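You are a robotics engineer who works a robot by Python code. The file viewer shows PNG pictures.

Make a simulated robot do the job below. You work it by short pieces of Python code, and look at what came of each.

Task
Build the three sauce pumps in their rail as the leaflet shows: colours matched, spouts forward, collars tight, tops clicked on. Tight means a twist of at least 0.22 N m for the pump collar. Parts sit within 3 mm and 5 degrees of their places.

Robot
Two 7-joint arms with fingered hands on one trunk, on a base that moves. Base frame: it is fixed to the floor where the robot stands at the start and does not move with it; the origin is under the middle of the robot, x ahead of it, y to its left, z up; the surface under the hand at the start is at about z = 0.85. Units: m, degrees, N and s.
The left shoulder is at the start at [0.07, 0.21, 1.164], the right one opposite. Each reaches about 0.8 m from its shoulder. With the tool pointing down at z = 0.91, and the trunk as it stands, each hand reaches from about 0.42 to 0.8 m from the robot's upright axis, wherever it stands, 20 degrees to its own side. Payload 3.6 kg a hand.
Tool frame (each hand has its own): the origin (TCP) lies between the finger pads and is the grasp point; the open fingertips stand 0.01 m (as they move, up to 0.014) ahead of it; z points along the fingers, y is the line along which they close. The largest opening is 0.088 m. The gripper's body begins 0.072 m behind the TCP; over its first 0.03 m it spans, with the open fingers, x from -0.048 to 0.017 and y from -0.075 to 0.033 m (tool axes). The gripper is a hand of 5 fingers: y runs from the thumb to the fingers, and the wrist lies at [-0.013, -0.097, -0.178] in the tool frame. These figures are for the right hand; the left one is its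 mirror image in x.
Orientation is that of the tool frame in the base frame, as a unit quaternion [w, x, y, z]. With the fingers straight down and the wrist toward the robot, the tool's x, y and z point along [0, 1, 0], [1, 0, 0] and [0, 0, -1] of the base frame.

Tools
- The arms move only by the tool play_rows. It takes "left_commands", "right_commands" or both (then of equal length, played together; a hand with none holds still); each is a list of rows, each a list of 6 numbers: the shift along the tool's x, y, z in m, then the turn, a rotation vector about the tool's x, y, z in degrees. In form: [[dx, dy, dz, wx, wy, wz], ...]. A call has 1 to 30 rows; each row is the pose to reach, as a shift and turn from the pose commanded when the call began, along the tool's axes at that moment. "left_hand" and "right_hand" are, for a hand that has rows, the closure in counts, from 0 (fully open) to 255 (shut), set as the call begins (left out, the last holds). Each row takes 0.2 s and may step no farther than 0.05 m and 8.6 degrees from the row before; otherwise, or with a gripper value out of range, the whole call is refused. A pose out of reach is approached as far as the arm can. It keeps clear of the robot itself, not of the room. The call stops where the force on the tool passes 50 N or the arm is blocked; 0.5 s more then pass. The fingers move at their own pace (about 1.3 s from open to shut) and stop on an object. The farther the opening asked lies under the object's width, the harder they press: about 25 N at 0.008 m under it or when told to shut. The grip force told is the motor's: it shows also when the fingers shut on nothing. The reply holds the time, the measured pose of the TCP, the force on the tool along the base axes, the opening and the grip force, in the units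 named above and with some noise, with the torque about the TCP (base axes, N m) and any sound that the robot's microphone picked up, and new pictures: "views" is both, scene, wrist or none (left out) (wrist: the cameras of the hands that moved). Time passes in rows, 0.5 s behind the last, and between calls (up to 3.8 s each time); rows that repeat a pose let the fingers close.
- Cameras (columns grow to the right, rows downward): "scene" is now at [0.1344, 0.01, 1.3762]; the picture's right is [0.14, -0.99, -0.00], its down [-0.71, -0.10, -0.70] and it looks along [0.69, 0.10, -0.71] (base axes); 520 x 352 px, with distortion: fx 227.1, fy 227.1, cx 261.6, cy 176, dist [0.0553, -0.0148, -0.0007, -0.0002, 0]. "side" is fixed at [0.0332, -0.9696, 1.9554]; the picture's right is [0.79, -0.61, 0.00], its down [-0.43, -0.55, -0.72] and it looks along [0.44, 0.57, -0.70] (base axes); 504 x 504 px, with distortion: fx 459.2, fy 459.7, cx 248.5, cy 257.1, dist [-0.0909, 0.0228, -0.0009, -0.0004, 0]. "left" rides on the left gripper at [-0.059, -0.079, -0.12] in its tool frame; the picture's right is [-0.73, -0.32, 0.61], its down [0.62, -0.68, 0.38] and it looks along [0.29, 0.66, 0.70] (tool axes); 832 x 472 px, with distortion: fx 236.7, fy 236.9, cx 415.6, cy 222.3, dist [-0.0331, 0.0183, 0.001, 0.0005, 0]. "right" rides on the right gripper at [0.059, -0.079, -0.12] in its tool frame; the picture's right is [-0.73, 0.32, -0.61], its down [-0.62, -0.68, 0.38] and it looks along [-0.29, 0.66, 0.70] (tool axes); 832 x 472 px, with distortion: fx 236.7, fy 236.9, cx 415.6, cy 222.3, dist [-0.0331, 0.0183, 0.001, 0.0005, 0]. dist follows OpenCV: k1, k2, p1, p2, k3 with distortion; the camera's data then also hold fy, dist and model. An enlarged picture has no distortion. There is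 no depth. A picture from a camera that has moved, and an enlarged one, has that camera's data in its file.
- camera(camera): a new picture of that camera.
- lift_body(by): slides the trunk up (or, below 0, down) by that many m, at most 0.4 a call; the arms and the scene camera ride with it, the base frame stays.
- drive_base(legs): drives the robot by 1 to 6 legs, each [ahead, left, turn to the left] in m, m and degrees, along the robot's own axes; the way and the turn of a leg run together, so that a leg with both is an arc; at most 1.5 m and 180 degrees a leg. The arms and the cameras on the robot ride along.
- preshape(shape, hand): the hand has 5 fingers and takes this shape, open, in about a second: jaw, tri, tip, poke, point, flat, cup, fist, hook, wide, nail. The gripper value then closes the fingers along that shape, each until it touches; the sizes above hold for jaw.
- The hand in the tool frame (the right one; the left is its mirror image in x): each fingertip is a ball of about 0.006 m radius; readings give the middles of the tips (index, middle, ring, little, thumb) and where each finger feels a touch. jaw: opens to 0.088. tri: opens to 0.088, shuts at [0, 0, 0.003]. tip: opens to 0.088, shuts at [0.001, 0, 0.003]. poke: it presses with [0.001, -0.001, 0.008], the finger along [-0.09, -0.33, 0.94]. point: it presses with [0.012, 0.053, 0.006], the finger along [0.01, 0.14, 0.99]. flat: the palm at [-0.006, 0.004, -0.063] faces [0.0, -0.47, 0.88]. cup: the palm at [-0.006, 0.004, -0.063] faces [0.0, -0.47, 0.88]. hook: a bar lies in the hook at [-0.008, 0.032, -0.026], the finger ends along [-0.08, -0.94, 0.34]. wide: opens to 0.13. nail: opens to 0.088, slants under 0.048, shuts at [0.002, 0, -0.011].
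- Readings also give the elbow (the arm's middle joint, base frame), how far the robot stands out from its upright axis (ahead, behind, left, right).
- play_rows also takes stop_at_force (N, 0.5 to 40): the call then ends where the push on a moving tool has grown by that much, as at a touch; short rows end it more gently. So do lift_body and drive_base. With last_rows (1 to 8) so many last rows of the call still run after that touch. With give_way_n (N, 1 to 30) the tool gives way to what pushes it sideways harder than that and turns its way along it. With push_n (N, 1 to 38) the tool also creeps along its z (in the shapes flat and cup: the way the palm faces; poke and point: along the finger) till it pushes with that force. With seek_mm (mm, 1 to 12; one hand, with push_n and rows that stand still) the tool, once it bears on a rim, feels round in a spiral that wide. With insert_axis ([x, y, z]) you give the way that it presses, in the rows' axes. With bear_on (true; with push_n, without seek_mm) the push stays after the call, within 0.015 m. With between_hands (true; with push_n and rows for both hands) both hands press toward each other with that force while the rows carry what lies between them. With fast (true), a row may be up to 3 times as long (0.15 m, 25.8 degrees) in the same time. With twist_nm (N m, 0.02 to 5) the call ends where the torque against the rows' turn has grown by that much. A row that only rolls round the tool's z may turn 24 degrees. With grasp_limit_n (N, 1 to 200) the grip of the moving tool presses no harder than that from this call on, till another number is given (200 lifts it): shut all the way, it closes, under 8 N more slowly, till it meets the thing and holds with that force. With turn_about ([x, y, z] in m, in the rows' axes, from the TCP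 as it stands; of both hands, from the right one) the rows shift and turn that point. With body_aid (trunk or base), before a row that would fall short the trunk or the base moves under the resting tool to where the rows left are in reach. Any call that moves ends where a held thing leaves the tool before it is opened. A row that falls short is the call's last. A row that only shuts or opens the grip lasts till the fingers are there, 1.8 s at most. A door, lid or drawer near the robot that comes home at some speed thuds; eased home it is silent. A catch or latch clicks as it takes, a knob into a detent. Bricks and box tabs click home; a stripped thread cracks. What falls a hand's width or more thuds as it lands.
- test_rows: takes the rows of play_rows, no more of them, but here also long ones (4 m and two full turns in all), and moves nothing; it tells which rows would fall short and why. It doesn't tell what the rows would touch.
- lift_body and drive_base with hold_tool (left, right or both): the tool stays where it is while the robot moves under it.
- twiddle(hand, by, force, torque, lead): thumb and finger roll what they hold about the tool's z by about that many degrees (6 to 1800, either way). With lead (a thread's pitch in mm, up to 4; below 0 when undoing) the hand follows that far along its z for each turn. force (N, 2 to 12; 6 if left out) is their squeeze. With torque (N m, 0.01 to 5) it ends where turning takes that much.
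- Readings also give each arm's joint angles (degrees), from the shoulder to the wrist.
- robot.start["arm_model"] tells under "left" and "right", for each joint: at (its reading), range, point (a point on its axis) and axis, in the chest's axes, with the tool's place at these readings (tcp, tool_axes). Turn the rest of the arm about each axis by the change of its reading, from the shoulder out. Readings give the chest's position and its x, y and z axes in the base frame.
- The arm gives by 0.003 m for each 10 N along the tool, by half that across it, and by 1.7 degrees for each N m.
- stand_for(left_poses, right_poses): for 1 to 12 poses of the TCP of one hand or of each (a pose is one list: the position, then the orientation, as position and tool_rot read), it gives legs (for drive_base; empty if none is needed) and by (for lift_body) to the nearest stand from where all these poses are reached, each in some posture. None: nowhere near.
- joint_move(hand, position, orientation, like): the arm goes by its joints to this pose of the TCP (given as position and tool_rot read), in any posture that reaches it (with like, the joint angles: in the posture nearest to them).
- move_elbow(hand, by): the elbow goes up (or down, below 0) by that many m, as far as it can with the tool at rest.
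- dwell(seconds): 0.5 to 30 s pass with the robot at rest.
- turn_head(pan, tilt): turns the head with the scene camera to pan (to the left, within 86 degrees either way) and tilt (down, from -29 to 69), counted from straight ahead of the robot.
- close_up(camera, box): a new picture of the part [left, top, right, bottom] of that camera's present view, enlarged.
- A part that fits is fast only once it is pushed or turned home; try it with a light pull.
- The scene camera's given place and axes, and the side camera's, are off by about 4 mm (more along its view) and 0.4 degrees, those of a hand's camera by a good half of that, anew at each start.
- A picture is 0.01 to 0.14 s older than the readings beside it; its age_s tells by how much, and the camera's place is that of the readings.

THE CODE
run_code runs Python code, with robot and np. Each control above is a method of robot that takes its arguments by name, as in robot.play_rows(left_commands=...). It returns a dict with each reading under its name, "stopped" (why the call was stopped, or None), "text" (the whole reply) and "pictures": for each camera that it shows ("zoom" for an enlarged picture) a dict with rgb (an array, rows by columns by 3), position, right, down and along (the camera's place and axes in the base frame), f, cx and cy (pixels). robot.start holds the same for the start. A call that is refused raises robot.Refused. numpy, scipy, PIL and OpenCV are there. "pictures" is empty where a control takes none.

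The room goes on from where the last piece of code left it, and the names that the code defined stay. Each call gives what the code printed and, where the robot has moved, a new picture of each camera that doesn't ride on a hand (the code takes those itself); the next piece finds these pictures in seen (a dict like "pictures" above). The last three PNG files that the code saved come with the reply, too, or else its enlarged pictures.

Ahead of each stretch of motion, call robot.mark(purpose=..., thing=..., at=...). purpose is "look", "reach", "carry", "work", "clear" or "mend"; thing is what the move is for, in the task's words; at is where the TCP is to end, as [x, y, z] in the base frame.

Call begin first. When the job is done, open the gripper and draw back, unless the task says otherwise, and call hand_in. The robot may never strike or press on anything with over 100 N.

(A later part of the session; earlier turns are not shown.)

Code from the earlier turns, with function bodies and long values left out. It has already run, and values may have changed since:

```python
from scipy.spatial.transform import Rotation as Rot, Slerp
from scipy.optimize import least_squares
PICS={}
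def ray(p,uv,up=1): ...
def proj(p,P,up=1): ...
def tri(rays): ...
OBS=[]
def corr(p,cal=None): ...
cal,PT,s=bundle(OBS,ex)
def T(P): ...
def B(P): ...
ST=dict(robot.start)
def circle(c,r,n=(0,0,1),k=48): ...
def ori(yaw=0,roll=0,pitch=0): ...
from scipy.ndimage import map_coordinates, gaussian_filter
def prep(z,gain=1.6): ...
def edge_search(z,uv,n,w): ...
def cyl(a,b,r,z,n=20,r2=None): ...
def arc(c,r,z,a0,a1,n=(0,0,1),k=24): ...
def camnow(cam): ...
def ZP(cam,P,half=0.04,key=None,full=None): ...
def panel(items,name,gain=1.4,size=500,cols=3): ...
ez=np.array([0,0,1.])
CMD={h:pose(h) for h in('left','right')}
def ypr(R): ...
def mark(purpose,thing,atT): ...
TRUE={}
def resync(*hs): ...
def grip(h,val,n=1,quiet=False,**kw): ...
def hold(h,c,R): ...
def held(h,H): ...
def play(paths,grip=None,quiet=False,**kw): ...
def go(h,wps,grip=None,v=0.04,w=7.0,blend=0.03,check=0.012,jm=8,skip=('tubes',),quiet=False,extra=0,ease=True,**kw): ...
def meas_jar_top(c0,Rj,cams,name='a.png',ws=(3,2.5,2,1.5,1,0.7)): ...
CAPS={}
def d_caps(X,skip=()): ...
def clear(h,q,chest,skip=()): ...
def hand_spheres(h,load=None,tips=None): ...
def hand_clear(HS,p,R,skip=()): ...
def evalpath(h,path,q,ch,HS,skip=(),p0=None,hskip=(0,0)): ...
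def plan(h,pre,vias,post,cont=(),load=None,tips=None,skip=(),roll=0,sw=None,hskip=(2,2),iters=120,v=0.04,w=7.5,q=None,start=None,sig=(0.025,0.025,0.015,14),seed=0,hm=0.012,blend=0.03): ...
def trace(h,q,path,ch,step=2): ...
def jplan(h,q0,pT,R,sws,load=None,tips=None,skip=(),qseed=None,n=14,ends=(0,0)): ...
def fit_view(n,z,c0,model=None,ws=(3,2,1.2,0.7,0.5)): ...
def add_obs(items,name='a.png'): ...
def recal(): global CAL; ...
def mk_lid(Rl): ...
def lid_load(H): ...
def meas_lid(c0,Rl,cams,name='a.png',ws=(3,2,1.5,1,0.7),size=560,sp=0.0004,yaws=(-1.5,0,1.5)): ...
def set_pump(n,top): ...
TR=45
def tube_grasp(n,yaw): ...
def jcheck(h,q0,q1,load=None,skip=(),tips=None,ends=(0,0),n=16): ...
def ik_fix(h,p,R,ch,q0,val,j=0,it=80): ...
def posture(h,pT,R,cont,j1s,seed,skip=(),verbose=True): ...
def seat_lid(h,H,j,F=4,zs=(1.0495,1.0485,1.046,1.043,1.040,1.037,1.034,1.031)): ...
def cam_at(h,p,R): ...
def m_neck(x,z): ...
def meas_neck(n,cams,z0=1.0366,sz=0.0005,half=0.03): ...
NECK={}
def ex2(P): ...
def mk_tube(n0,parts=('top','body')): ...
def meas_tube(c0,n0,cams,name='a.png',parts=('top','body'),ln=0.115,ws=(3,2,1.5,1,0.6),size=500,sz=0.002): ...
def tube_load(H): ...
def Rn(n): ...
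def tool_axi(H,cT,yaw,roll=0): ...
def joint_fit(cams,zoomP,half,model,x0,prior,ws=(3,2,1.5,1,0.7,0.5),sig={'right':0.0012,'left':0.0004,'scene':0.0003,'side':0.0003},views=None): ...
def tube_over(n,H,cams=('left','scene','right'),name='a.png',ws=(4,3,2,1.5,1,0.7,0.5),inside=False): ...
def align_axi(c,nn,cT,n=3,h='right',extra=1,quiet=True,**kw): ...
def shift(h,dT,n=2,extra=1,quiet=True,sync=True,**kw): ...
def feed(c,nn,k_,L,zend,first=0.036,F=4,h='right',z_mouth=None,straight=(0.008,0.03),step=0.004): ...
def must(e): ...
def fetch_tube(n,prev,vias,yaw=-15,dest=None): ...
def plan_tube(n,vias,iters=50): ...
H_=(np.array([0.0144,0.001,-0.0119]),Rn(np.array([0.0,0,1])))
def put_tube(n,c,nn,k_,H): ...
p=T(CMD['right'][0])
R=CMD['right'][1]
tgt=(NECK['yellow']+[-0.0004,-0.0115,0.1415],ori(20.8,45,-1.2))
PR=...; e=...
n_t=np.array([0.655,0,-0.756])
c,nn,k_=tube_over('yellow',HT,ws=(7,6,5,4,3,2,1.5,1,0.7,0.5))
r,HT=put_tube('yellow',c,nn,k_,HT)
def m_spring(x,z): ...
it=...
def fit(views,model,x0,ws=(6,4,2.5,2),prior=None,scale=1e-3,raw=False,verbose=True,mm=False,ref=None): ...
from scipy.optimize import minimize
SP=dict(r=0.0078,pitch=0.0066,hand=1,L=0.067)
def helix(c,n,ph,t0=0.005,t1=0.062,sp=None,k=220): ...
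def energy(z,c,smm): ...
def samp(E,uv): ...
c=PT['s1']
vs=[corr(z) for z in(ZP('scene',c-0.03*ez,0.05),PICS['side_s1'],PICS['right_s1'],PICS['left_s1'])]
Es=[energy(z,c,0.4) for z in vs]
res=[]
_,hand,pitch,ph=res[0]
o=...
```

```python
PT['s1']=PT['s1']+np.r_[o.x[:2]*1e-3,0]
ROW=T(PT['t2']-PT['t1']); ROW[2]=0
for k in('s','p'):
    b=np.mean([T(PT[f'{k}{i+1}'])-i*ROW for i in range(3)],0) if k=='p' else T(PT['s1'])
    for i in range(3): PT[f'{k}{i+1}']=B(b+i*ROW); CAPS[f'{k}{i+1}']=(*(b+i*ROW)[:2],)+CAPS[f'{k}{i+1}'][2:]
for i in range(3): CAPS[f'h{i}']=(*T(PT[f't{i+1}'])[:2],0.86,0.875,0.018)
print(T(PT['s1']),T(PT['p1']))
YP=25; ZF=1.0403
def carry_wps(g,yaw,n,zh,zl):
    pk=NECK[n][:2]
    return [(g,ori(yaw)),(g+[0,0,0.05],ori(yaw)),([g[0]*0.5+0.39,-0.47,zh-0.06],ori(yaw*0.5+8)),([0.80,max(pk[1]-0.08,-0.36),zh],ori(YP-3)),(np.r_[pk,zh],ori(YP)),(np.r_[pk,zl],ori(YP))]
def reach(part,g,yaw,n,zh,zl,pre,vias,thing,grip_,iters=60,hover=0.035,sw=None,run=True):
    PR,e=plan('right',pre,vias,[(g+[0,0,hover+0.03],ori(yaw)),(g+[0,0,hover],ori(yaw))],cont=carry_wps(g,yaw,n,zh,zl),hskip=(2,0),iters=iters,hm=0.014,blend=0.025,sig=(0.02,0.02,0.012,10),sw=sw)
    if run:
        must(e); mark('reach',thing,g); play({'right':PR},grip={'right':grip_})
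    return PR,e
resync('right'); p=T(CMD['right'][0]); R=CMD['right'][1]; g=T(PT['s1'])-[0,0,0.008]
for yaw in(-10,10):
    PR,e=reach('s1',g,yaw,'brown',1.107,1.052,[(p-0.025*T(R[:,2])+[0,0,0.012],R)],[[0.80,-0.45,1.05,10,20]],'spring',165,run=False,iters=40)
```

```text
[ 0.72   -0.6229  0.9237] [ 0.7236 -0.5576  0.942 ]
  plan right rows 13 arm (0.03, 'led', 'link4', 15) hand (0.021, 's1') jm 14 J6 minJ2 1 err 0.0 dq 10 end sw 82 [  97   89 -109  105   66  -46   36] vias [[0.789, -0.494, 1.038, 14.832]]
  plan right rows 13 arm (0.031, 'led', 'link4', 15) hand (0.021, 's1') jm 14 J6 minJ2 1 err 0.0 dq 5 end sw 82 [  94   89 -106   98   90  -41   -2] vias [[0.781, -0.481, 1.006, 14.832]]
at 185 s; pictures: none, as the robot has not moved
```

```python
YS=10
mark('reach','spring',g); must(e); play({'right':PR},grip={'right':165})
def meas_spring(c0,n0,cams,name='a.png',tilt=True,t0=0.005,rng=3.0,extra=None,size=430,t1=0.062):
    z0s=[ZP(cm,c0-0.033*n0,0.055) for cm in cams]; vs=[corr(z) for z in z0s]
    def X(x):
        n=Rot.from_rotvec(np.r_[x[3:5]/60.*(1 if tilt else 0),0]).as_matrix()@n0; return c0+np.r_[x[:2]*1e-3,0],n,x[2]
    best=[]
    for smm,starts in((0.9,[np.array([0,0,ph,0,0.]) for ph in np.arange(0,6.28,1.05)]),(0.4,None)):
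        Es=[energy(z,c0,smm) for z in vs]
        def f(x):
            H=helix(*X(x),t0=t0,t1=t1,k=170); return -sum(samp(E,proj(z,H)).mean() for z,E in zip(vs,Es))+0.02*((x[0]**2+x[1]**2)/rng**2+(x[3]**2+x[4]**2)/(2*rng)**2)
        if starts is None: starts=[np.r_[b[1][:2],ph,b[1][3:]] for b in best[:2] for ph in np.arange(0,6.28,0.8)]
        best=sorted([(o.fun,o.x) for o in(minimize(f,s,method='Nelder-Mead',options=dict(initial_simplex=s+np.vstack([np.zeros(5),np.diag([1,1,0.6,1.5,1.5])]),xatol=0.03,fatol=1e-3,maxfev=260)) for s in starts)],key=lambda a:a[0])
    c,n,ph=X(best[0][1]); ln=[helix(c,n,ph,t0=t0,t1=t1)]+(extra or [])
    if name: panel([(z,c-0.04*n,0.055,ln) for z in z0s],name,size=size,gain=1.7)
    print('spring top',T(c),'axis',np.round(np.degrees(T(n)[:2]),2),'foot',T(c-SP['L']*n),'score',np.round([b[0] for b in best[:4]],2)); return c,n
c,n_=meas_spring(PT['s1'],ez,['right'],tilt=False,name=None)
g=np.r_[T(c)[:2],g[2]]; resync('right')
go('right',[(g,ori(YS))],v=0.015,skip=('s1',),check=0.005,quiet=True)
r=grip('right',255,grasp_limit_n=6); print(r['right_fingertips']); CAPS.pop('s1')
c,n_=meas_spring(c,ez,['right','scene'],t0=0.018)
HS_=hold('right',c,Rn(n_)); print(HS_[0])
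```

```text
t 189.2 stopped None chest [ 0.2393 -0.1515  1.1921] {'stops so far': 1}
  right T [ 0.719  -0.621   0.9506] ypr [ 9.9  0.  -0.3] cmd-true [ 1.1 -2.   0.1] F [0.7 0.3 0.5] M [-0.02 -0.02  0.03] w 0.0312 grip 0.0
     q [  93   89 -105   99   89  -41   -1] sw -82 elbow [ 0.3369 -0.6658  1.1861] [(0.055, 'parts', 'knuck'), (0.121, 'table', 'knuck')]
spring top [ 0.7181 -0.6212  0.9237] axis [0. 0.] foot [ 0.7181 -0.6212  0.8567] score [-2.92 -2.92 -2.92 -2.91]
t 191.9 stopped None chest [ 0.2394 -0.1516  1.1921] {'left_mean force': [-0.09, -0.09, 0.07], 'right_mean force': [0.05, 0.01, 0.15], 'right_touch': [[0.0054, 0.0059, 0.0039], [-0.0055, 0.008, 0.0035], None, None, [-0.0001, -0.0081, 0.0019]], 'stops so far': 1}
  right T [ 0.7173 -0.6209  0.9144] ypr [10.   0.1  0.3] cmd-true [ 0.8 -0.3  1.3] F [ 0.5 -0.   0.6] M [-0.02  0.01  0.01] w 0.0101 grip 6.1
     q [  89   88 -107   97   88  -36   -1] sw -78 elbow [ 0.3471 -0.6678  1.181 ] [(0.021, 'parts', 'knuck'), (0.087, 'table', 'knuck')]
[[0.007, 0.0088, 0.0041], [-0.0074, 0.0113, 0.0032], [-0.0216, -0.0062, -0.0491], [-0.0295, -0.0066, -0.0538], [0.0001, -0.0119, 0.0018]]
spring top [ 0.7178 -0.6227  0.9237] axis [ 0.32 -1.6 ] foot [ 0.7174 -0.6208  0.8567] score [-5.67 -5.67 -5.66 -5.66]
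[-0.0018  0.0001 -0.0093]
at 192 s; pictures: scene, side, a.png
```

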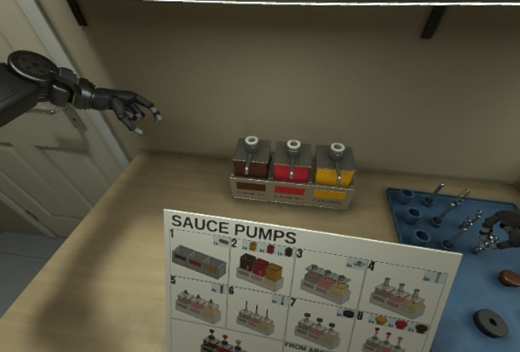

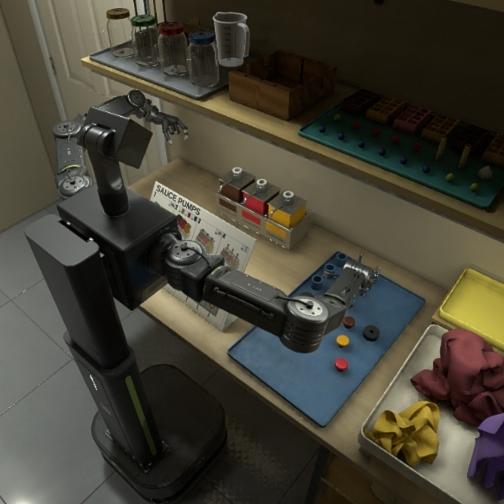

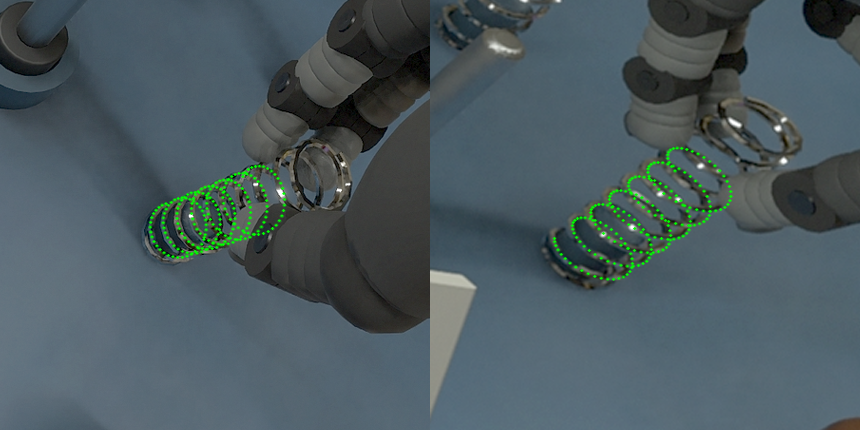

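```python
import inspect
from PIL import Image
Image.fromarray(camnow('right')['rgb']).save('a.png')
Image.fromarray(camnow('left')['rgb']).save('b.png')
Image.fromarray(camnow('scene')['rgb']).resize((1040,704)).save('c.png')
print(ST['text'])
```

```text
t: 191.9
left_position: [0.7552, 0.3791, 1.0929]
left_tool_rot: [0.238, 0.677, 0.651, -0.246]
left_wrist_force: [0.2, -0.7, 0.0]
left_mean force: [-0.09, -0.09, 0.07]
left_wrist_torque: [-0.01, -0.02, -0.03]
left_width: 0.0492
left_finger_force: 0.1
left_shape: tri
left_fingertips: [[-0.0084, 0.0295, 0.0043], [0.0074, 0.0305, 0.0036], [0.0218, -0.0062, -0.0461], [0.0296, -0.0076, -0.0527], [0.0003, -0.0308, 0.0031]]
left_joint angles: [98.5, 65.4, -97.5, 66.6, 139.1, -63.3, -10.8]
left_elbow: [0.3807, 0.4201, 1.2111]
right_position: [0.8381, -0.4443, 0.9143]
right_tool_rot: [-0.002, 0.552, 0.834, -0.002]
right_wrist_force: [0.5, 0.1, 0.6]
right_mean force: [0.05, 0.01, 0.15]
right_wrist_torque: [-0.02, 0.01, 0.01]
right_width: 0.0101
right_finger_force: 6.1
right_shape: tri
right_fingertips: [[0.007, 0.0088, 0.0041], [-0.0074, 0.0113, 0.0032], [-0.0216, -0.0062, -0.0491], [-0.0295, -0.0066, -0.0538], [0.0001, -0.0119, 0.0018]]
right_touch: [[0.0054, 0.0059, 0.0039], [-0.0055, 0.008, 0.0035], -, -, [-0.0001, -0.0081, 0.0019]]
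right_joint angles: [89.3, 87.7, -107.0, 97.2, 88.2, -35.6, -0.8]
right_elbow: [0.4874, -0.5735, 1.181]
right joints allow a turn about the tool's z of: [110.0, -80.0]
trunk travel left (down, up): [-0.726, 0.214]
robot x, y, heading: [0.2636, -0.0962, 12.7]
stands out: [0.643, 0.267, 0.56, 0.574]
chest position: [0.2672, -0.0943, 1.1921]
chest axes: [[0.9762, 0.2168, -0.0024], [-0.2168, 0.9762, 0.0002], [0.0024, 0.0003, 1.0]]
head pan, tilt: [8.3, 45.4]
stops so far: 1
at 192 s; pictures: a.png, b.png, c.png
```

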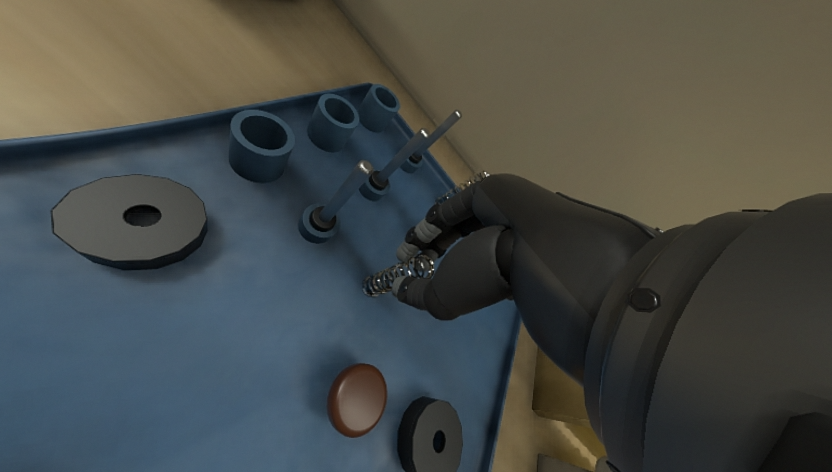

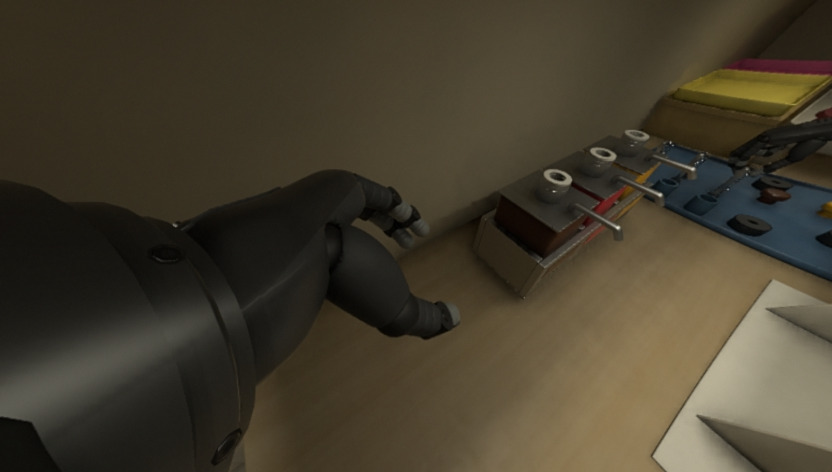

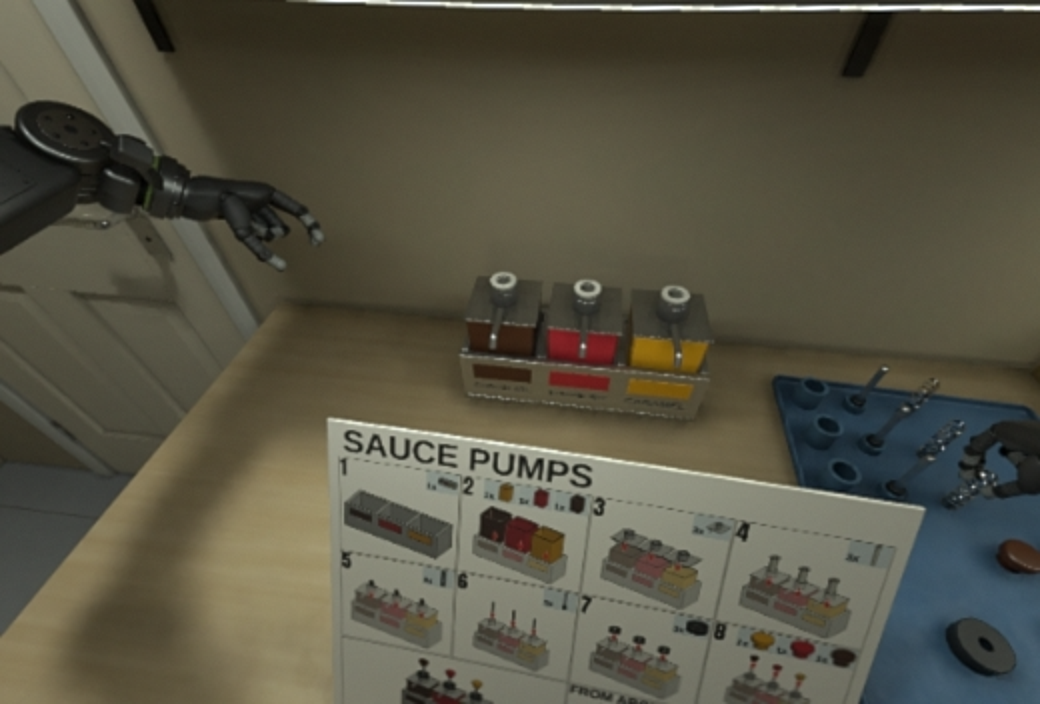

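```python
for n in NECK: CAPS['P'+n]=(*NECK[n][:2],1.0,1.0403-0.018,0.018)
resync('right'); g=T(TRUE['right'][0]); print(g)
LS=[(np.array([-0.0018,0,z]),0.009) for z in (0.015,0.03,0.04,0.051)]
pk=NECK['brown'][:2]
PR,e=plan('right',[(g+[0,0,0.02],ori(10)),(g+[0,0,0.05],ori(10))],[[0.745,-0.50,1.07,13],[0.80,-0.30,1.118,22]],[(np.r_[pk+[-0.006,-0.03],1.118],ori(YP)),(np.r_[pk,1.109],ori(YP))],cont=[(np.r_[pk,1.05],ori(YP))],load=LS,hskip=(2,2),iters=80,blend=0.02)
for p,R in PR: print(T(p),np.round(ypr(R),1))
```

```text
[ 0.7173 -0.6209  0.9144]
  plan right rows 19 arm (0.031, 'led', 'link4', 16) hand (0.013, 'p1') jm 17 J6 minJ2 -1 err 0.0 dq 14 end sw 80 [103  -1 -94  58  82 -63  37] vias [[0.798, -0.487, 1.023, -8.906], [0.821, -0.27, 1.101, 33.593]]
[ 0.7173 -0.6209  0.9343] [10.   0.   0.1]
[ 0.7222 -0.6127  0.9662] [8.8 0.  0. ]
[ 0.74   -0.5832  0.9808] [4.7 0.  0. ]
[ 0.7586 -0.5522  0.9942] [0.3 0.  0. ]
[ 0.7772 -0.5213  1.0077] [-4.  0.  0.]
[ 0.7945 -0.4899  1.0211] [-7.5  0.   0. ]
[ 0.8013 -0.455   1.0342] [-2.7  0.   0. ]
[ 0.8051 -0.419   1.0472] [4.4 0.  0. ]
[ 0.8089 -0.383   1.0603] [11.4  0.   0. ]
[ 0.8127 -0.3471  1.0733] [18.5  0.   0. ]
[ 0.8166 -0.3111  1.0863] [25.5  0.   0. ]
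[ 0.8206 -0.275   1.0987] [31.9  0.   0. ]
[ 0.8272 -0.2379  1.104 ] [32.2  0.   0. ]
[ 0.8346 -0.2005  1.1073] [30.5  0.   0. ]
[ 0.842  -0.163   1.1105] [28.8  0.   0. ]
[ 0.8494 -0.1256  1.1138] [27.2  0.   0. ]
[ 0.8568 -0.0881  1.1167] [25.5  0.   0. ]
[ 0.8623 -0.0602  1.1129] [25.  0.  0.]
[ 0.8649 -0.0472  1.109 ] [25.  0.  0.]
at 192 s; pictures: none, as the robot has not moved
```

```python
def carry_plan(g,yaw,n,zh,LS,zc=None,vias=None,lift=0.07,iters=50,zl=1.05,run=False,thing='',yp=None,**kw):
    yp=YP if yp is None else yp
    pk=NECK[n][:2]; zc=zc or zh+0.006
    vias=vias or [[g[0]*0.5+0.40,-0.48,zh-0.06,yaw*0.6+yp*0.4],[0.825,min(pk[1]-0.09,-0.30),zc-0.003,yaw*0.1+yp*0.9]]
    PR,e=plan('right',[(g+[0,0,lift*0.5],ori(yaw)),(g+[0,0,lift],ori(yaw))],vias,[(np.r_[pk+[-0.006,-0.03],zc],ori(yp)),(np.r_[pk,zh],ori(yp))],cont=[(np.r_[pk,zl],ori(yp))],load=LS,hskip=(2,2),iters=iters,blend=0.02,sig=(0.02,0.02,0.012,1.5),**kw)
    if run: must(e); mark('carry',thing,np.r_[pk,zl]); play({'right':PR})
    return PR,e
PR,e=carry_plan(g,10,'brown',1.109,LS)
for p,R in PR: print(T(p),np.round(ypr(R),1))
```

```text
plan right rows 19 arm (0.033, 'led', 'link4', 15) hand (0.013, 'p1') jm 17 J6 minJ2 -1 err 0.0 dq 9 end sw 81 [103  -1 -93  58  81 -64  37] vias [[0.769, -0.488, 1.046, 16.157], [0.805, -0.267, 1.104, 23.671]]
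[ 0.7173 -0.6209  0.9344] [10.   0.1  0.1]
[ 0.7177 -0.6199  0.9729] [10.  0.  0.]
[ 0.7267 -0.5969  0.9956] [11.1  0.   0. ]
[ 0.7397 -0.5636  1.0111] [12.7  0.   0. ]
[ 0.7527 -0.5303  1.0266] [14.2  0.   0. ]
[ 0.7654 -0.4969  1.0419] [15.7  0.   0. ]
[ 0.7736 -0.4609  1.0534] [17.1  0.   0. ]
[ 0.7797 -0.4238  1.0631] [18.3  0.   0. ]
[ 0.7858 -0.3867  1.0729] [19.6  0.   0. ]
[ 0.7918 -0.3497  1.0826] [20.9  0.   0. ]
[ 0.7979 -0.3126  1.0923] [22.1  0.   0. ]
[ 0.8042 -0.2755  1.1017] [23.3  0.   0. ]
[ 0.8135 -0.2382  1.1058] [23.9  0.   0. ]
[ 0.8241 -0.2007  1.108 ] [24.1  0.   0. ]
[ 0.8346 -0.1633  1.1101] [24.4  0.   0. ]
[ 0.8452 -0.1259  1.1122] [24.7  0.   0. ]
[ 0.8557 -0.0885  1.1141] [24.9  0.   0. ]
[ 0.8623 -0.0604  1.1116] [25.  0.  0.]
[ 0.8649 -0.0472  1.109 ] [25.  0.  0.]
at 192 s; pictures: none, as the robot has not moved
```

```python
must(e); mark('carry','spring into the chocolate pump',np.r_[pk,1.052]); r=play({'right':PR})
c0,Rh=held('right',HS_); print(T(c0),T(Rh[:,2]))
k0=B(np.r_[pk,ZF])
c,nn=meas_spring(c0,Rh[:,2],['left','scene','right'],name='a.png',t0=0.018,extra=[circle(k0,0.0103),circle(k0,0.0172)])
```

```text
t 197.2 stopped None chest [ 0.2412 -0.149   1.1884] {'right_touch': [[0.0045, 0.0058, 0.0034], [-0.0052, 0.0071, 0.003], None, None, [0.0008, -0.0079, 0.0019]], 'stops so far': 1}
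  right T [ 0.8686 -0.0468  1.1094] ypr [25.  -0.1 -0.2] cmd-true [-3.7 -0.4 -0.4] F [ 0.1  0.3 -0.3] M [0.   0.01 0.02] w 0.0099 grip 5.7
     q [106   0 -97  59  85 -62  38] sw -76 elbow [ 0.6027 -0.3354  1.2702] [(0.031, 'led', 'link4'), (0.038, 'shelf', 'wrist')]
[ 0.8694 -0.0485  1.1187] [ 0.0036 -0.0259  0.9997]
spring top [ 0.8668 -0.0488  1.1187] axis [-0.44  1.15] foot [ 0.8673 -0.0502  1.0517] score [-8.59 -8.59 -8.59 -8.59]
at 197 s; pictures: scene, side, a.png
```

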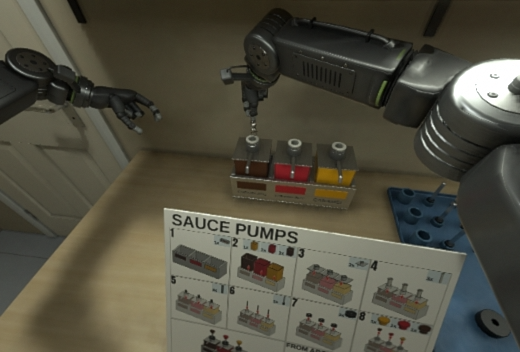

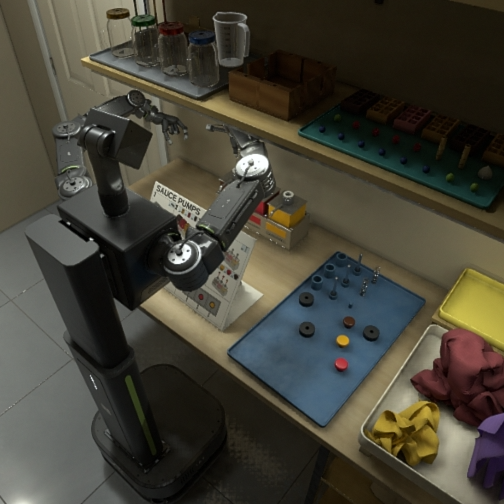

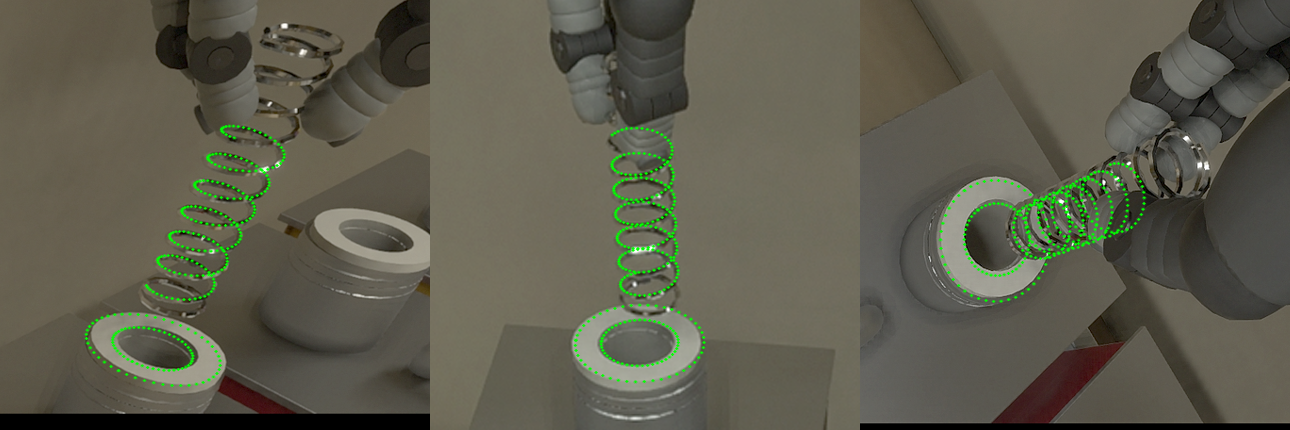

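```python
def meas_bore(n,cams=('left','scene'),k0=None):
    k0=B(np.r_[NECK[n][:2],ZF]) if k0 is None else k0
    vs=[ZP(c,k0,0.03) for c in cams]
    def m(x,z): return [circle(x,0.0103,k=40),arc(x,0.0172,z,70,290,k=30)]
    x=fit(vs,m,k0,ws=(2,1.5,1,0.7,0.5),mm=True,verbose=False,prior=lambda x:[(x[2]-ZF)/0.001]); print(n,T(x),fit.q,'vs neck',np.round((T(x)-NECK[n])*1000,1))
    return T(x),[(z,x,0.028,(lambda zc,x=x:m(x,zc))) for z in vs]
BORE={};it=[]
for n in NECK: BORE[n],i_=meas_bore(n); it+=i_
panel(it[0::2]+it[1::2],'a.png',size=400,gain=1.5)
```

```text
brown [ 0.8635 -0.0467  1.0416] (137, 0.99, 0.22) vs neck [-1.4  0.5  4.3]
red [ 0.8613 -0.159   1.0419] (139, 0.7, 0.33) vs neck [-1.7  0.5  4.6]
yellow [ 0.8598 -0.2701  1.0425] (104, 0.93, 0.22) vs neck [-2.   1.6  5.1]
at 197 s; pictures: a.png
```

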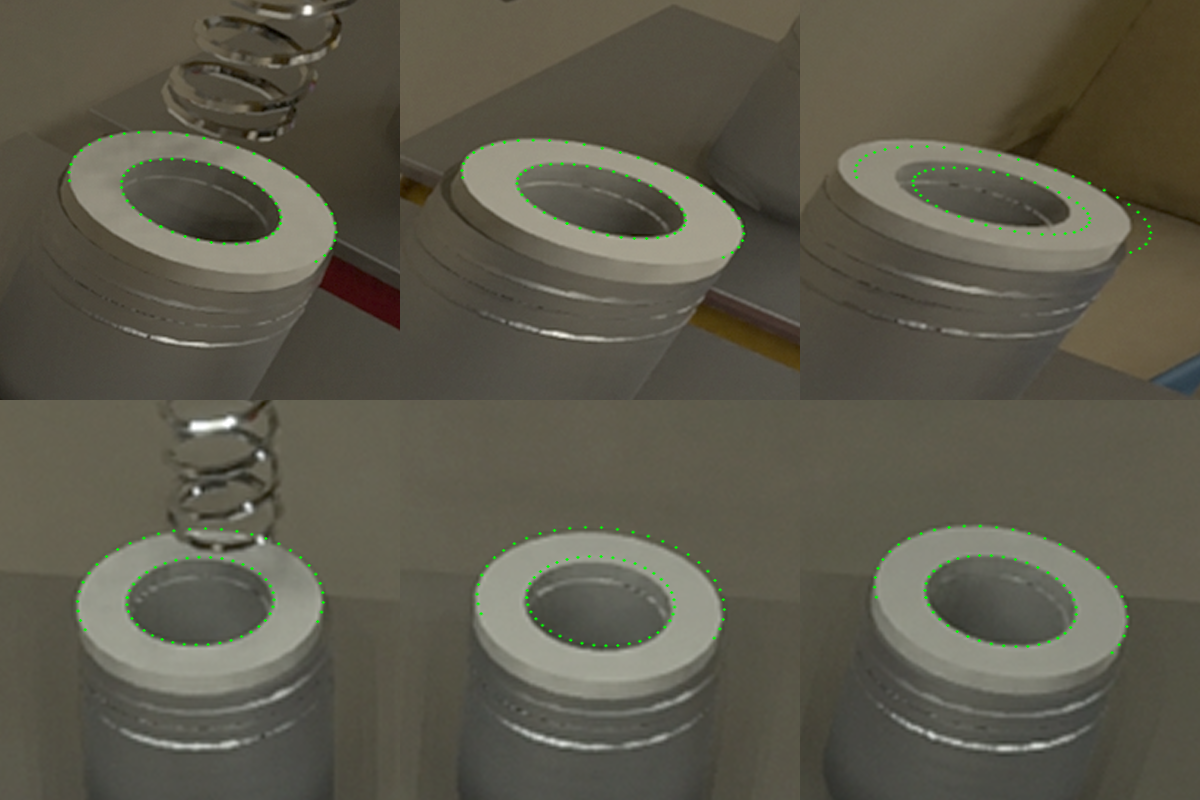

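```python
k0=B(BORE['brown'])
c,nn=meas_spring(c,nn,['left','scene'],name='a.png',t0=0.018,t1=0.065,extra=[circle(k0,0.0103),circle(k0,0.0172)],size=600)
print(np.round((T(c-0.069*nn)-BORE['brown'])*1000,1), TRUE['right'][1].T@(c-TRUE['right'][0]))
```

```text
spring top [ 0.8665 -0.0492  1.1187] axis [-0.47  0.83] foot [ 0.867  -0.0502  1.0517] score [-6.57 -6.57 -6.57 -6.57]
[ 3.6 -3.5  8.1] [-0.0012 -0.0028 -0.0093]
at 197 s; pictures: a.png
```

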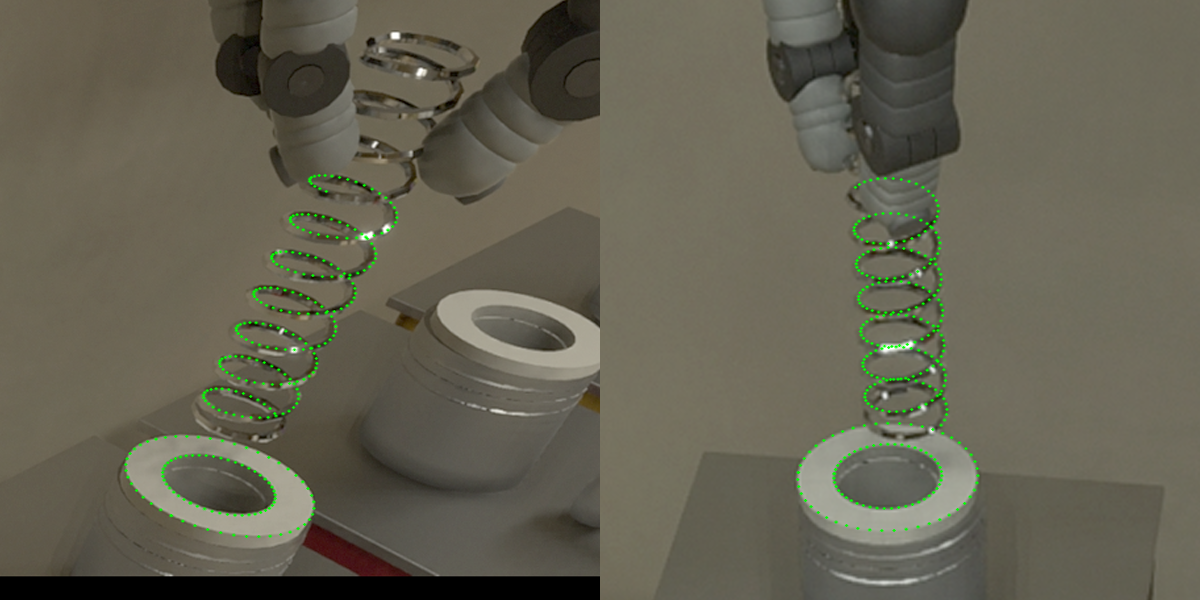

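```python
r=feed(c,nn,BORE['brown'],0.069,1.054,first=0.016,F=3,straight=(0.004,0.016))
c0,Rh=held('right',HS_)
panel([(ZP(cm,k0+0.012*ez,0.04),k0+0.012*ez,0.04,[]) for cm in ('left','scene','right')],'a.png',size=430,gain=1.6)
```

```text
t 199.0 stopped None chest [ 0.2412 -0.149   1.1884] {'right_touch': [[0.0054, 0.0054, 0.0031], [-0.0052, 0.0079, 0.003], None, None, [0.0007, -0.0082, 0.0021]], 'stops so far': 1}
  right T [ 0.8644 -0.0439  1.0892] ypr [24.9 -0.1 -0.1] cmd-true [ 0.9 -0.1 -0.9] F [0.2 0.1 0.1] M [0.02 0.02 0.  ] w 0.0103 grip 5.9
     q [104   0 -98  61  82 -60  41] sw -76 elbow [ 0.6075 -0.3366  1.26  ] [(0.045, 'led', 'link4'), (0.057, 'shelf', 'link4')]
  sim right rows 4 worst (0.051, 'led', 'link4', 0) jmargin 21.5 J6 minJ2 0 err 0.0 end q [ 101    0 -100   61   80  -57   42] sw -76 elbow [ 0.6097 -0.3325  1.241 ]
t 200.3 stopped None chest [ 0.2413 -0.149   1.1884] {'right_touch': [[0.0058, 0.0054, 0.0029], [-0.0053, 0.0084, 0.0032], None, None, [0.0012, -0.0072, 0.002]], 'stops so far': 1}
  right T [ 0.8634 -0.0457  1.0562] ypr [25.  -0.1 -0.1] cmd-true [ 1.9  1.7 -2.2] F [-0.2 -0.1 -0.7] M [-0.02 -0.03 -0.03] w 0.0103 grip 6.3
     q [101   1 -99  63  79 -58  43] sw -77 elbow [ 0.6096 -0.3373  1.2443] [(0.047, 'parts', 'knuck'), (0.06, 'leaf', 'upper')]
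at 200 s; pictures: scene, side, a.png
```

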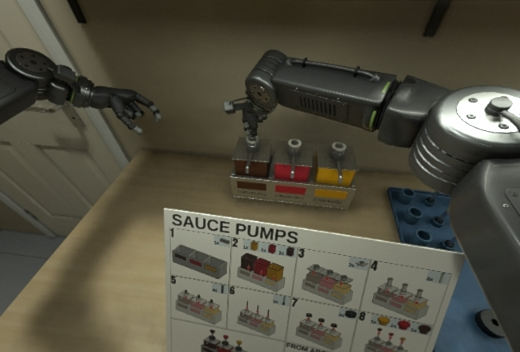

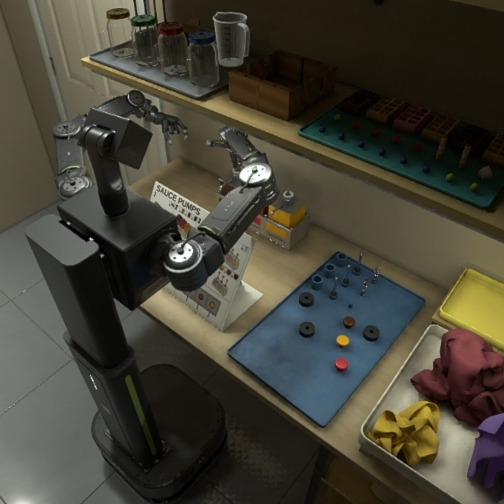

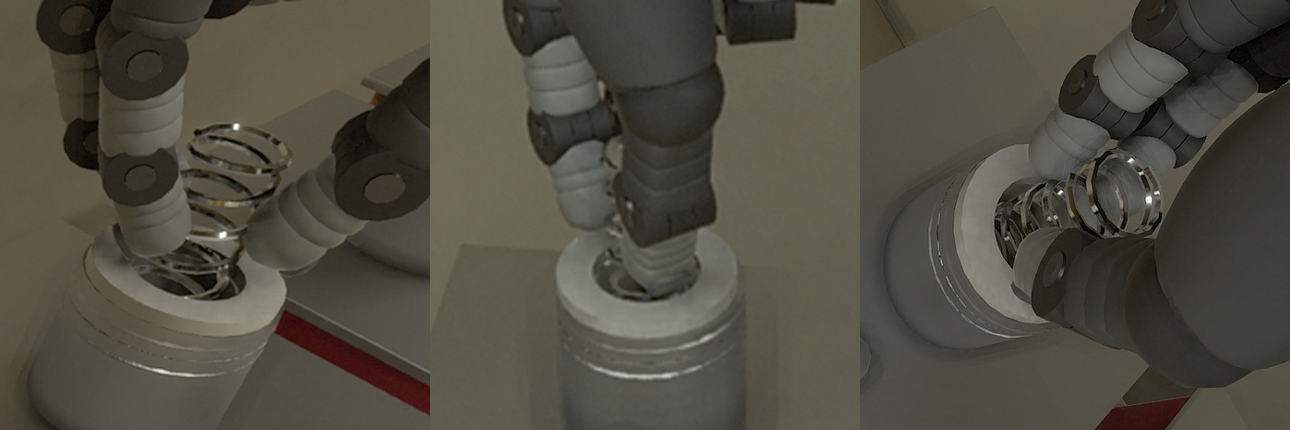

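```python
mark('clear','spring in the chocolate pump',T(CMD['right'][0]))
r=grip('right',165)
print(r['text'][-300:])
panel([(ZP(cm,k0+0.012*ez,0.04),k0+0.012*ez,0.04,[]) for cm in ('left','scene','right')],'a.png',size=430,gain=1.6)
print({k:T(PT[k]) for k in PT})
```

```text
t 201.9 stopped None chest [ 0.2412 -0.149   1.1884] {'left_mean force': [0.14, -0.11, 0.06], 'right_mean force': [0.08, 0.04, -0.05], 'stops so far': 1}
  right T [ 0.8634 -0.0457  1.0561] ypr [25.  -0.1 -0.1] cmd-true [ 1.9  1.7 -2.1] F [0.2 0.3 0.4] M [ 0.02 -0.    0.03] w 0.0301 grip 0.0
     q [101   1 -99  63  79 -58  43] sw -77 elbow [ 0.6096 -0.3373  1.2443] [(0.047, 'parts', 'knuck'), (0.06, 'leaf', 'upper')]
avel left (down, up): [-0.726, 0.214]
robot x, y, heading: [0.2636, -0.0962, 12.7]
stands out: [0.679, 0.267, 0.562, 0.267]
chest position: [0.2684, -0.0914, 1.1884]
chest axes: [[0.9762, 0.2168, -0.0033], [-0.2168, 0.9762, -0.0019], [0.0029, 0.0025, 1.0]]
head pan, tilt: [8.3, 45.4]
stops so far: 1
{'cA': array([ 0.6535, -0.5026,  0.8729]), 'cB': array([ 0.5579, -0.5699,  0.8733]), 'cC': array([ 0.6652, -0.7245,  0.8729]), 'caBL': array([ 0.8026, -0.228 ,  0.9059]), 'caBR': array([ 0.8022, -0.3123,  0.9064]), 'caTL': array([ 0.8023, -0.2282,  0.9354]), 'caTR': array([ 0.8028, -0.3122,  0.9355]), 'chBR': array([ 0.8035, -0.0911,  0.9048]), 'chTR': array([ 0.8029, -0.0914,  0.9354]), 'jb1': array([ 0.7824, -0.6551,  0.995 ]), 'jb2': array([ 0.8578, -0.7013,  0.9946]), 'jb3': array([ 0.8109, -0.7777,  0.9948]), 'jb4': array([ 0.7344, -0.7306,  0.9947]), 'jrBL': array([0.6791, 0.3637, 0.9908]), 'jrBR': array([0.6801, 0.2742, 0.9907]), 'jrFL': array([0.5897, 0.3632, 0.9908]), 'jrFR': array([0.5881, 0.2735, 0.9907]), 'jyBL': array([0.6791, 0.2561, 0.9908]), 'jyFL': array([0.5896, 0.2573,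 0.9908]), 'jyFR': array([0.5879, 0.1651, 0.9908]), 'kb': array([ 0.6547, -0.6539,  0.8766]), 'kr': array([ 0.5145, -0.7122,  0.8775]), 'ky': array([ 0.5828, -0.6747,  0.8772]), 'lABL': array([0.5449, 0.3688, 0.8615]), 'lABR': array([0.5445, 0.2709, 0.8615]), 'lAFL': array([0.4478, 0.3682, 0.8615]), 'lAFR': array([0.4472, 0.2706, 0.8615]), 'lBBL': array([0.5449, 0.2616, 0.8615]), 'lBBR': array([0.5442, 0.1627, 0.8614]), 'lBFL': array([0.4469, 0.2601, 0.8615]), 'lBFR': array([0.4462, 0.163 , 0.8615]), 'lC1': array([ 0.514 , -0.4973,  0.8655]), 'lC2': array([ 0.507 , -0.5948,  0.8655]), 'lC3': array([ 0.4103, -0.588 ,  0.8655]), 'lC4': array([ 0.4169, -0.4906,  0.8655]), 'lfBL': array([0.4166, 0.0433, 0.8557]), 'lfBR': array([ 0.4025, -0.3748,  0.8557]), 'lfTL': array([0.5672, 0.0394, 1.1157]), 'lfTR': array([ 0.5519, -0.3799,  1.1156]), 'nA': array([0.4961, 0.3196, 0.8926]), 'nB': array([0.4958, 0.2119, 0.8926]), 'nC': array([ 0.4618, -0.5425,  0.8964]), 'p1': array([ 0.7236, -0.5576,  0.942 ]), 'p2': array([ 0.7936, -0.561 ,  0.942 ]), 'p3': array([ 0.8636, -0.5644,  0.942 ]), 'rBL': array([0.9221, 0.0089, 0.9496]), 'rBR': array([ 0.9211, -0.3303,  0.9496]), 'rFR': array([ 0.8044, -0.3295,  0.9496]), 's1': array([ 0.72  , -0.6229,  0.9237]), 's2': array([ 0.7901, -0.6263,  0.9237]), 's3': array([ 0.8601, -0.6297,  0.9237]), 'stBL': array([ 0.8037, -0.1175,  0.9045]), 'stBR': array([ 0.8037, -0.2014,  0.9047]), 'stTL': array([ 0.8022, -0.1187,  0.9354]), 'stTR': array([ 0.8025, -0.2019,  0.9354]), 't1': array([ 0.7265, -0.4928,  1.0084]), 't2': array([ 0.7965, -0.4961,  1.0083]), 't3': array([ 0.8665, -0.4995,  1.0082]), 'Nbrown': array([ 0.8646, -0.0471,  1.0373]), 'Nred': array([ 0.8628, -0.1595,  1.0373]), 'Nyellow': array([ 0.8618, -0.2716,  1.0373])}
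at 202 s; pictures: scene, side, a.png
```

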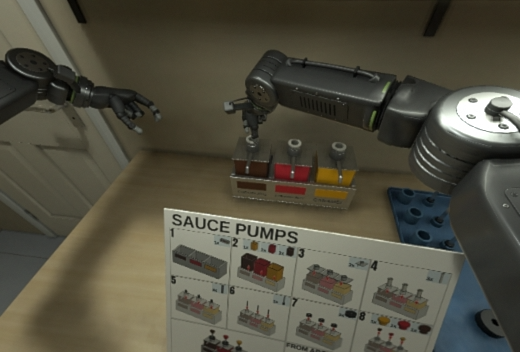

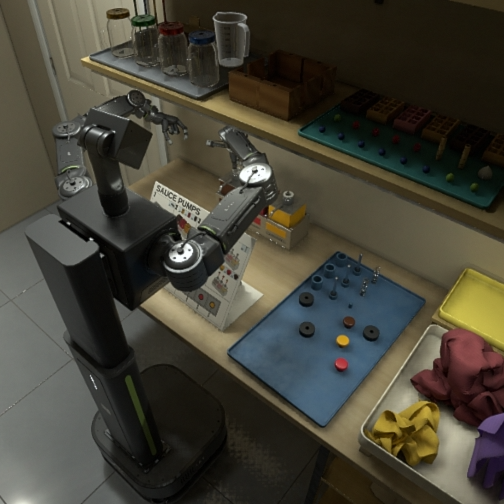

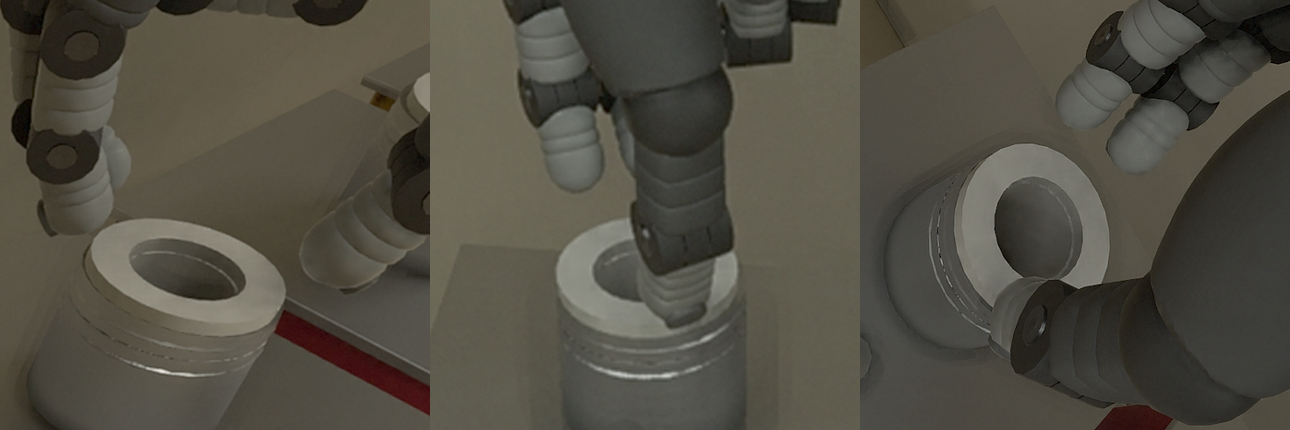

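```python
def reach2(g,yaw,n,zh,zl,up,vias,thing,grip_,iters=50,hover=0.035,run=True,yp=None,top=0.03,**kw):
    resync('right'); p,R=CMD['right']; p=T(p)
    PR,e=plan('right',[(p+[0,0,up],R)],vias,[(g+[0,0,hover+top],ori(yaw)),(g+[0,0,hover],ori(yaw))],cont=carry_wps(g,yaw,n,zh,zl),hskip=(1,0),iters=iters,hm=0.014,blend=0.02,sig=(0.02,0.02,0.012,1.5),**kw)
    if run: must(e); mark('reach',thing,g); play({'right':PR},grip={'right':grip_})
    return PR,e
g=np.r_[T(PT['s2'])[:2]+[-0.002,0],0.9144]
PR,e=reach2(g,10,'red',1.109,1.054,0.022,[[0.82,-0.30,1.08,21],[0.79,-0.50,1.03,14]],'spring',165,run=False)
for p,R in PR: print(T(p),np.round(ypr(R),1))
```

```text
plan right rows 18 arm (0.03, 'led', 'link4', 13) hand (0.014, 'Pyellow') jm 18 J6 minJ2 2 err 0.0 dq 8 end sw 80 [  93   76 -106   81   98  -41   -8] vias [[0.817, -0.325, 1.059, 19.891], [0.804, -0.471, 1.019, 20.283]]
[ 0.8627 -0.05    1.0716] [24.9 -0.1 -0.1]
[ 0.8574 -0.0825  1.0756] [24.3 -0.1 -0.1]
[ 0.851  -0.1209  1.073 ] [23.6 -0.1 -0.1]
[ 0.8447 -0.1592  1.0704] [22.9 -0.1 -0.1]
[ 0.8384 -0.1975  1.0677] [22.2 -0.  -0.1]
[ 0.8321 -0.2359  1.0651] [21.5 -0.  -0. ]
[ 0.8257 -0.2742  1.0625] [20.8 -0.  -0. ]
[ 0.8195 -0.3125  1.0597] [20.1 -0.  -0. ]
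[ 0.8151 -0.3504  1.0521] [20.  0.  0.]
[ 0.8118 -0.388   1.0419] [20.1  0.   0. ]
[ 0.8084 -0.4256  1.0318] [20.2  0.   0. ]
[ 0.8051 -0.4632  1.0216] [20.1  0.   0. ]
[ 0.8013 -0.5008  1.0118] [18.3  0.   0. ]
[ 0.7973 -0.5385  1.0021] [15.8  0.   0. ]
[ 0.7933 -0.5762  0.9923] [13.3  0.   0. ]
[ 0.7894 -0.6132  0.9821] [10.9  0.   0. ]
[ 0.7881 -0.6261  0.9629] [10.  0.  0.]
[ 0.7881 -0.6263  0.9494] [10.  0.  0.]
at 202 s; pictures: none, as the robot has not moved
```

```python
must(e); mark('reach','spring for the strawberry pump',g); play({'right':PR})
c,nn=meas_spring(PT['s2'],ez,['right','side'],name='a.png',tilt=False,size=600)
print(TRUE['right'][1].T@(c-TRUE['right'][0]))
c,nn=meas_spring(PT['s2'],ez,['right'],name='b.png',tilt=False,size=600)
print(TRUE['right'][1].T@(c-TRUE['right'][0]))
```

```text
t 206.7 stopped None chest [ 0.2408 -0.1514  1.1919] {'stops so far': 1}
  right T [ 0.7861 -0.6245  0.946 ] ypr [ 9.9 -0.   0.1] cmd-true [ 1.9 -1.8  3.4] F [0.3 0.1 0.3] M [-0.01 -0.03  0.01] w 0.0302 grip 0.1
     q [  90   77 -103   83   95  -41   -6] sw -80 elbow [ 0.4019 -0.655   1.1897] [(0.051, 'parts', 'knuck'), (0.117, 'table', 'knuck')]
spring top [ 0.7925 -0.6265  0.9237] axis [0. 0.] foot [ 0.7925 -0.6265  0.8567] score [-5.01 -5.01 -4.99 -4.99]
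[-0.0031  0.006   0.0223]
spring top [ 0.7885 -0.6242  0.9237] axis [0. 0.] foot [ 0.7885 -0.6242  0.8567] score [-2.8 -2.8 -2.8 -2.8]
[-0.0002  0.0024  0.0223]
at 207 s; pictures: scene, side, a.png, b.png
```

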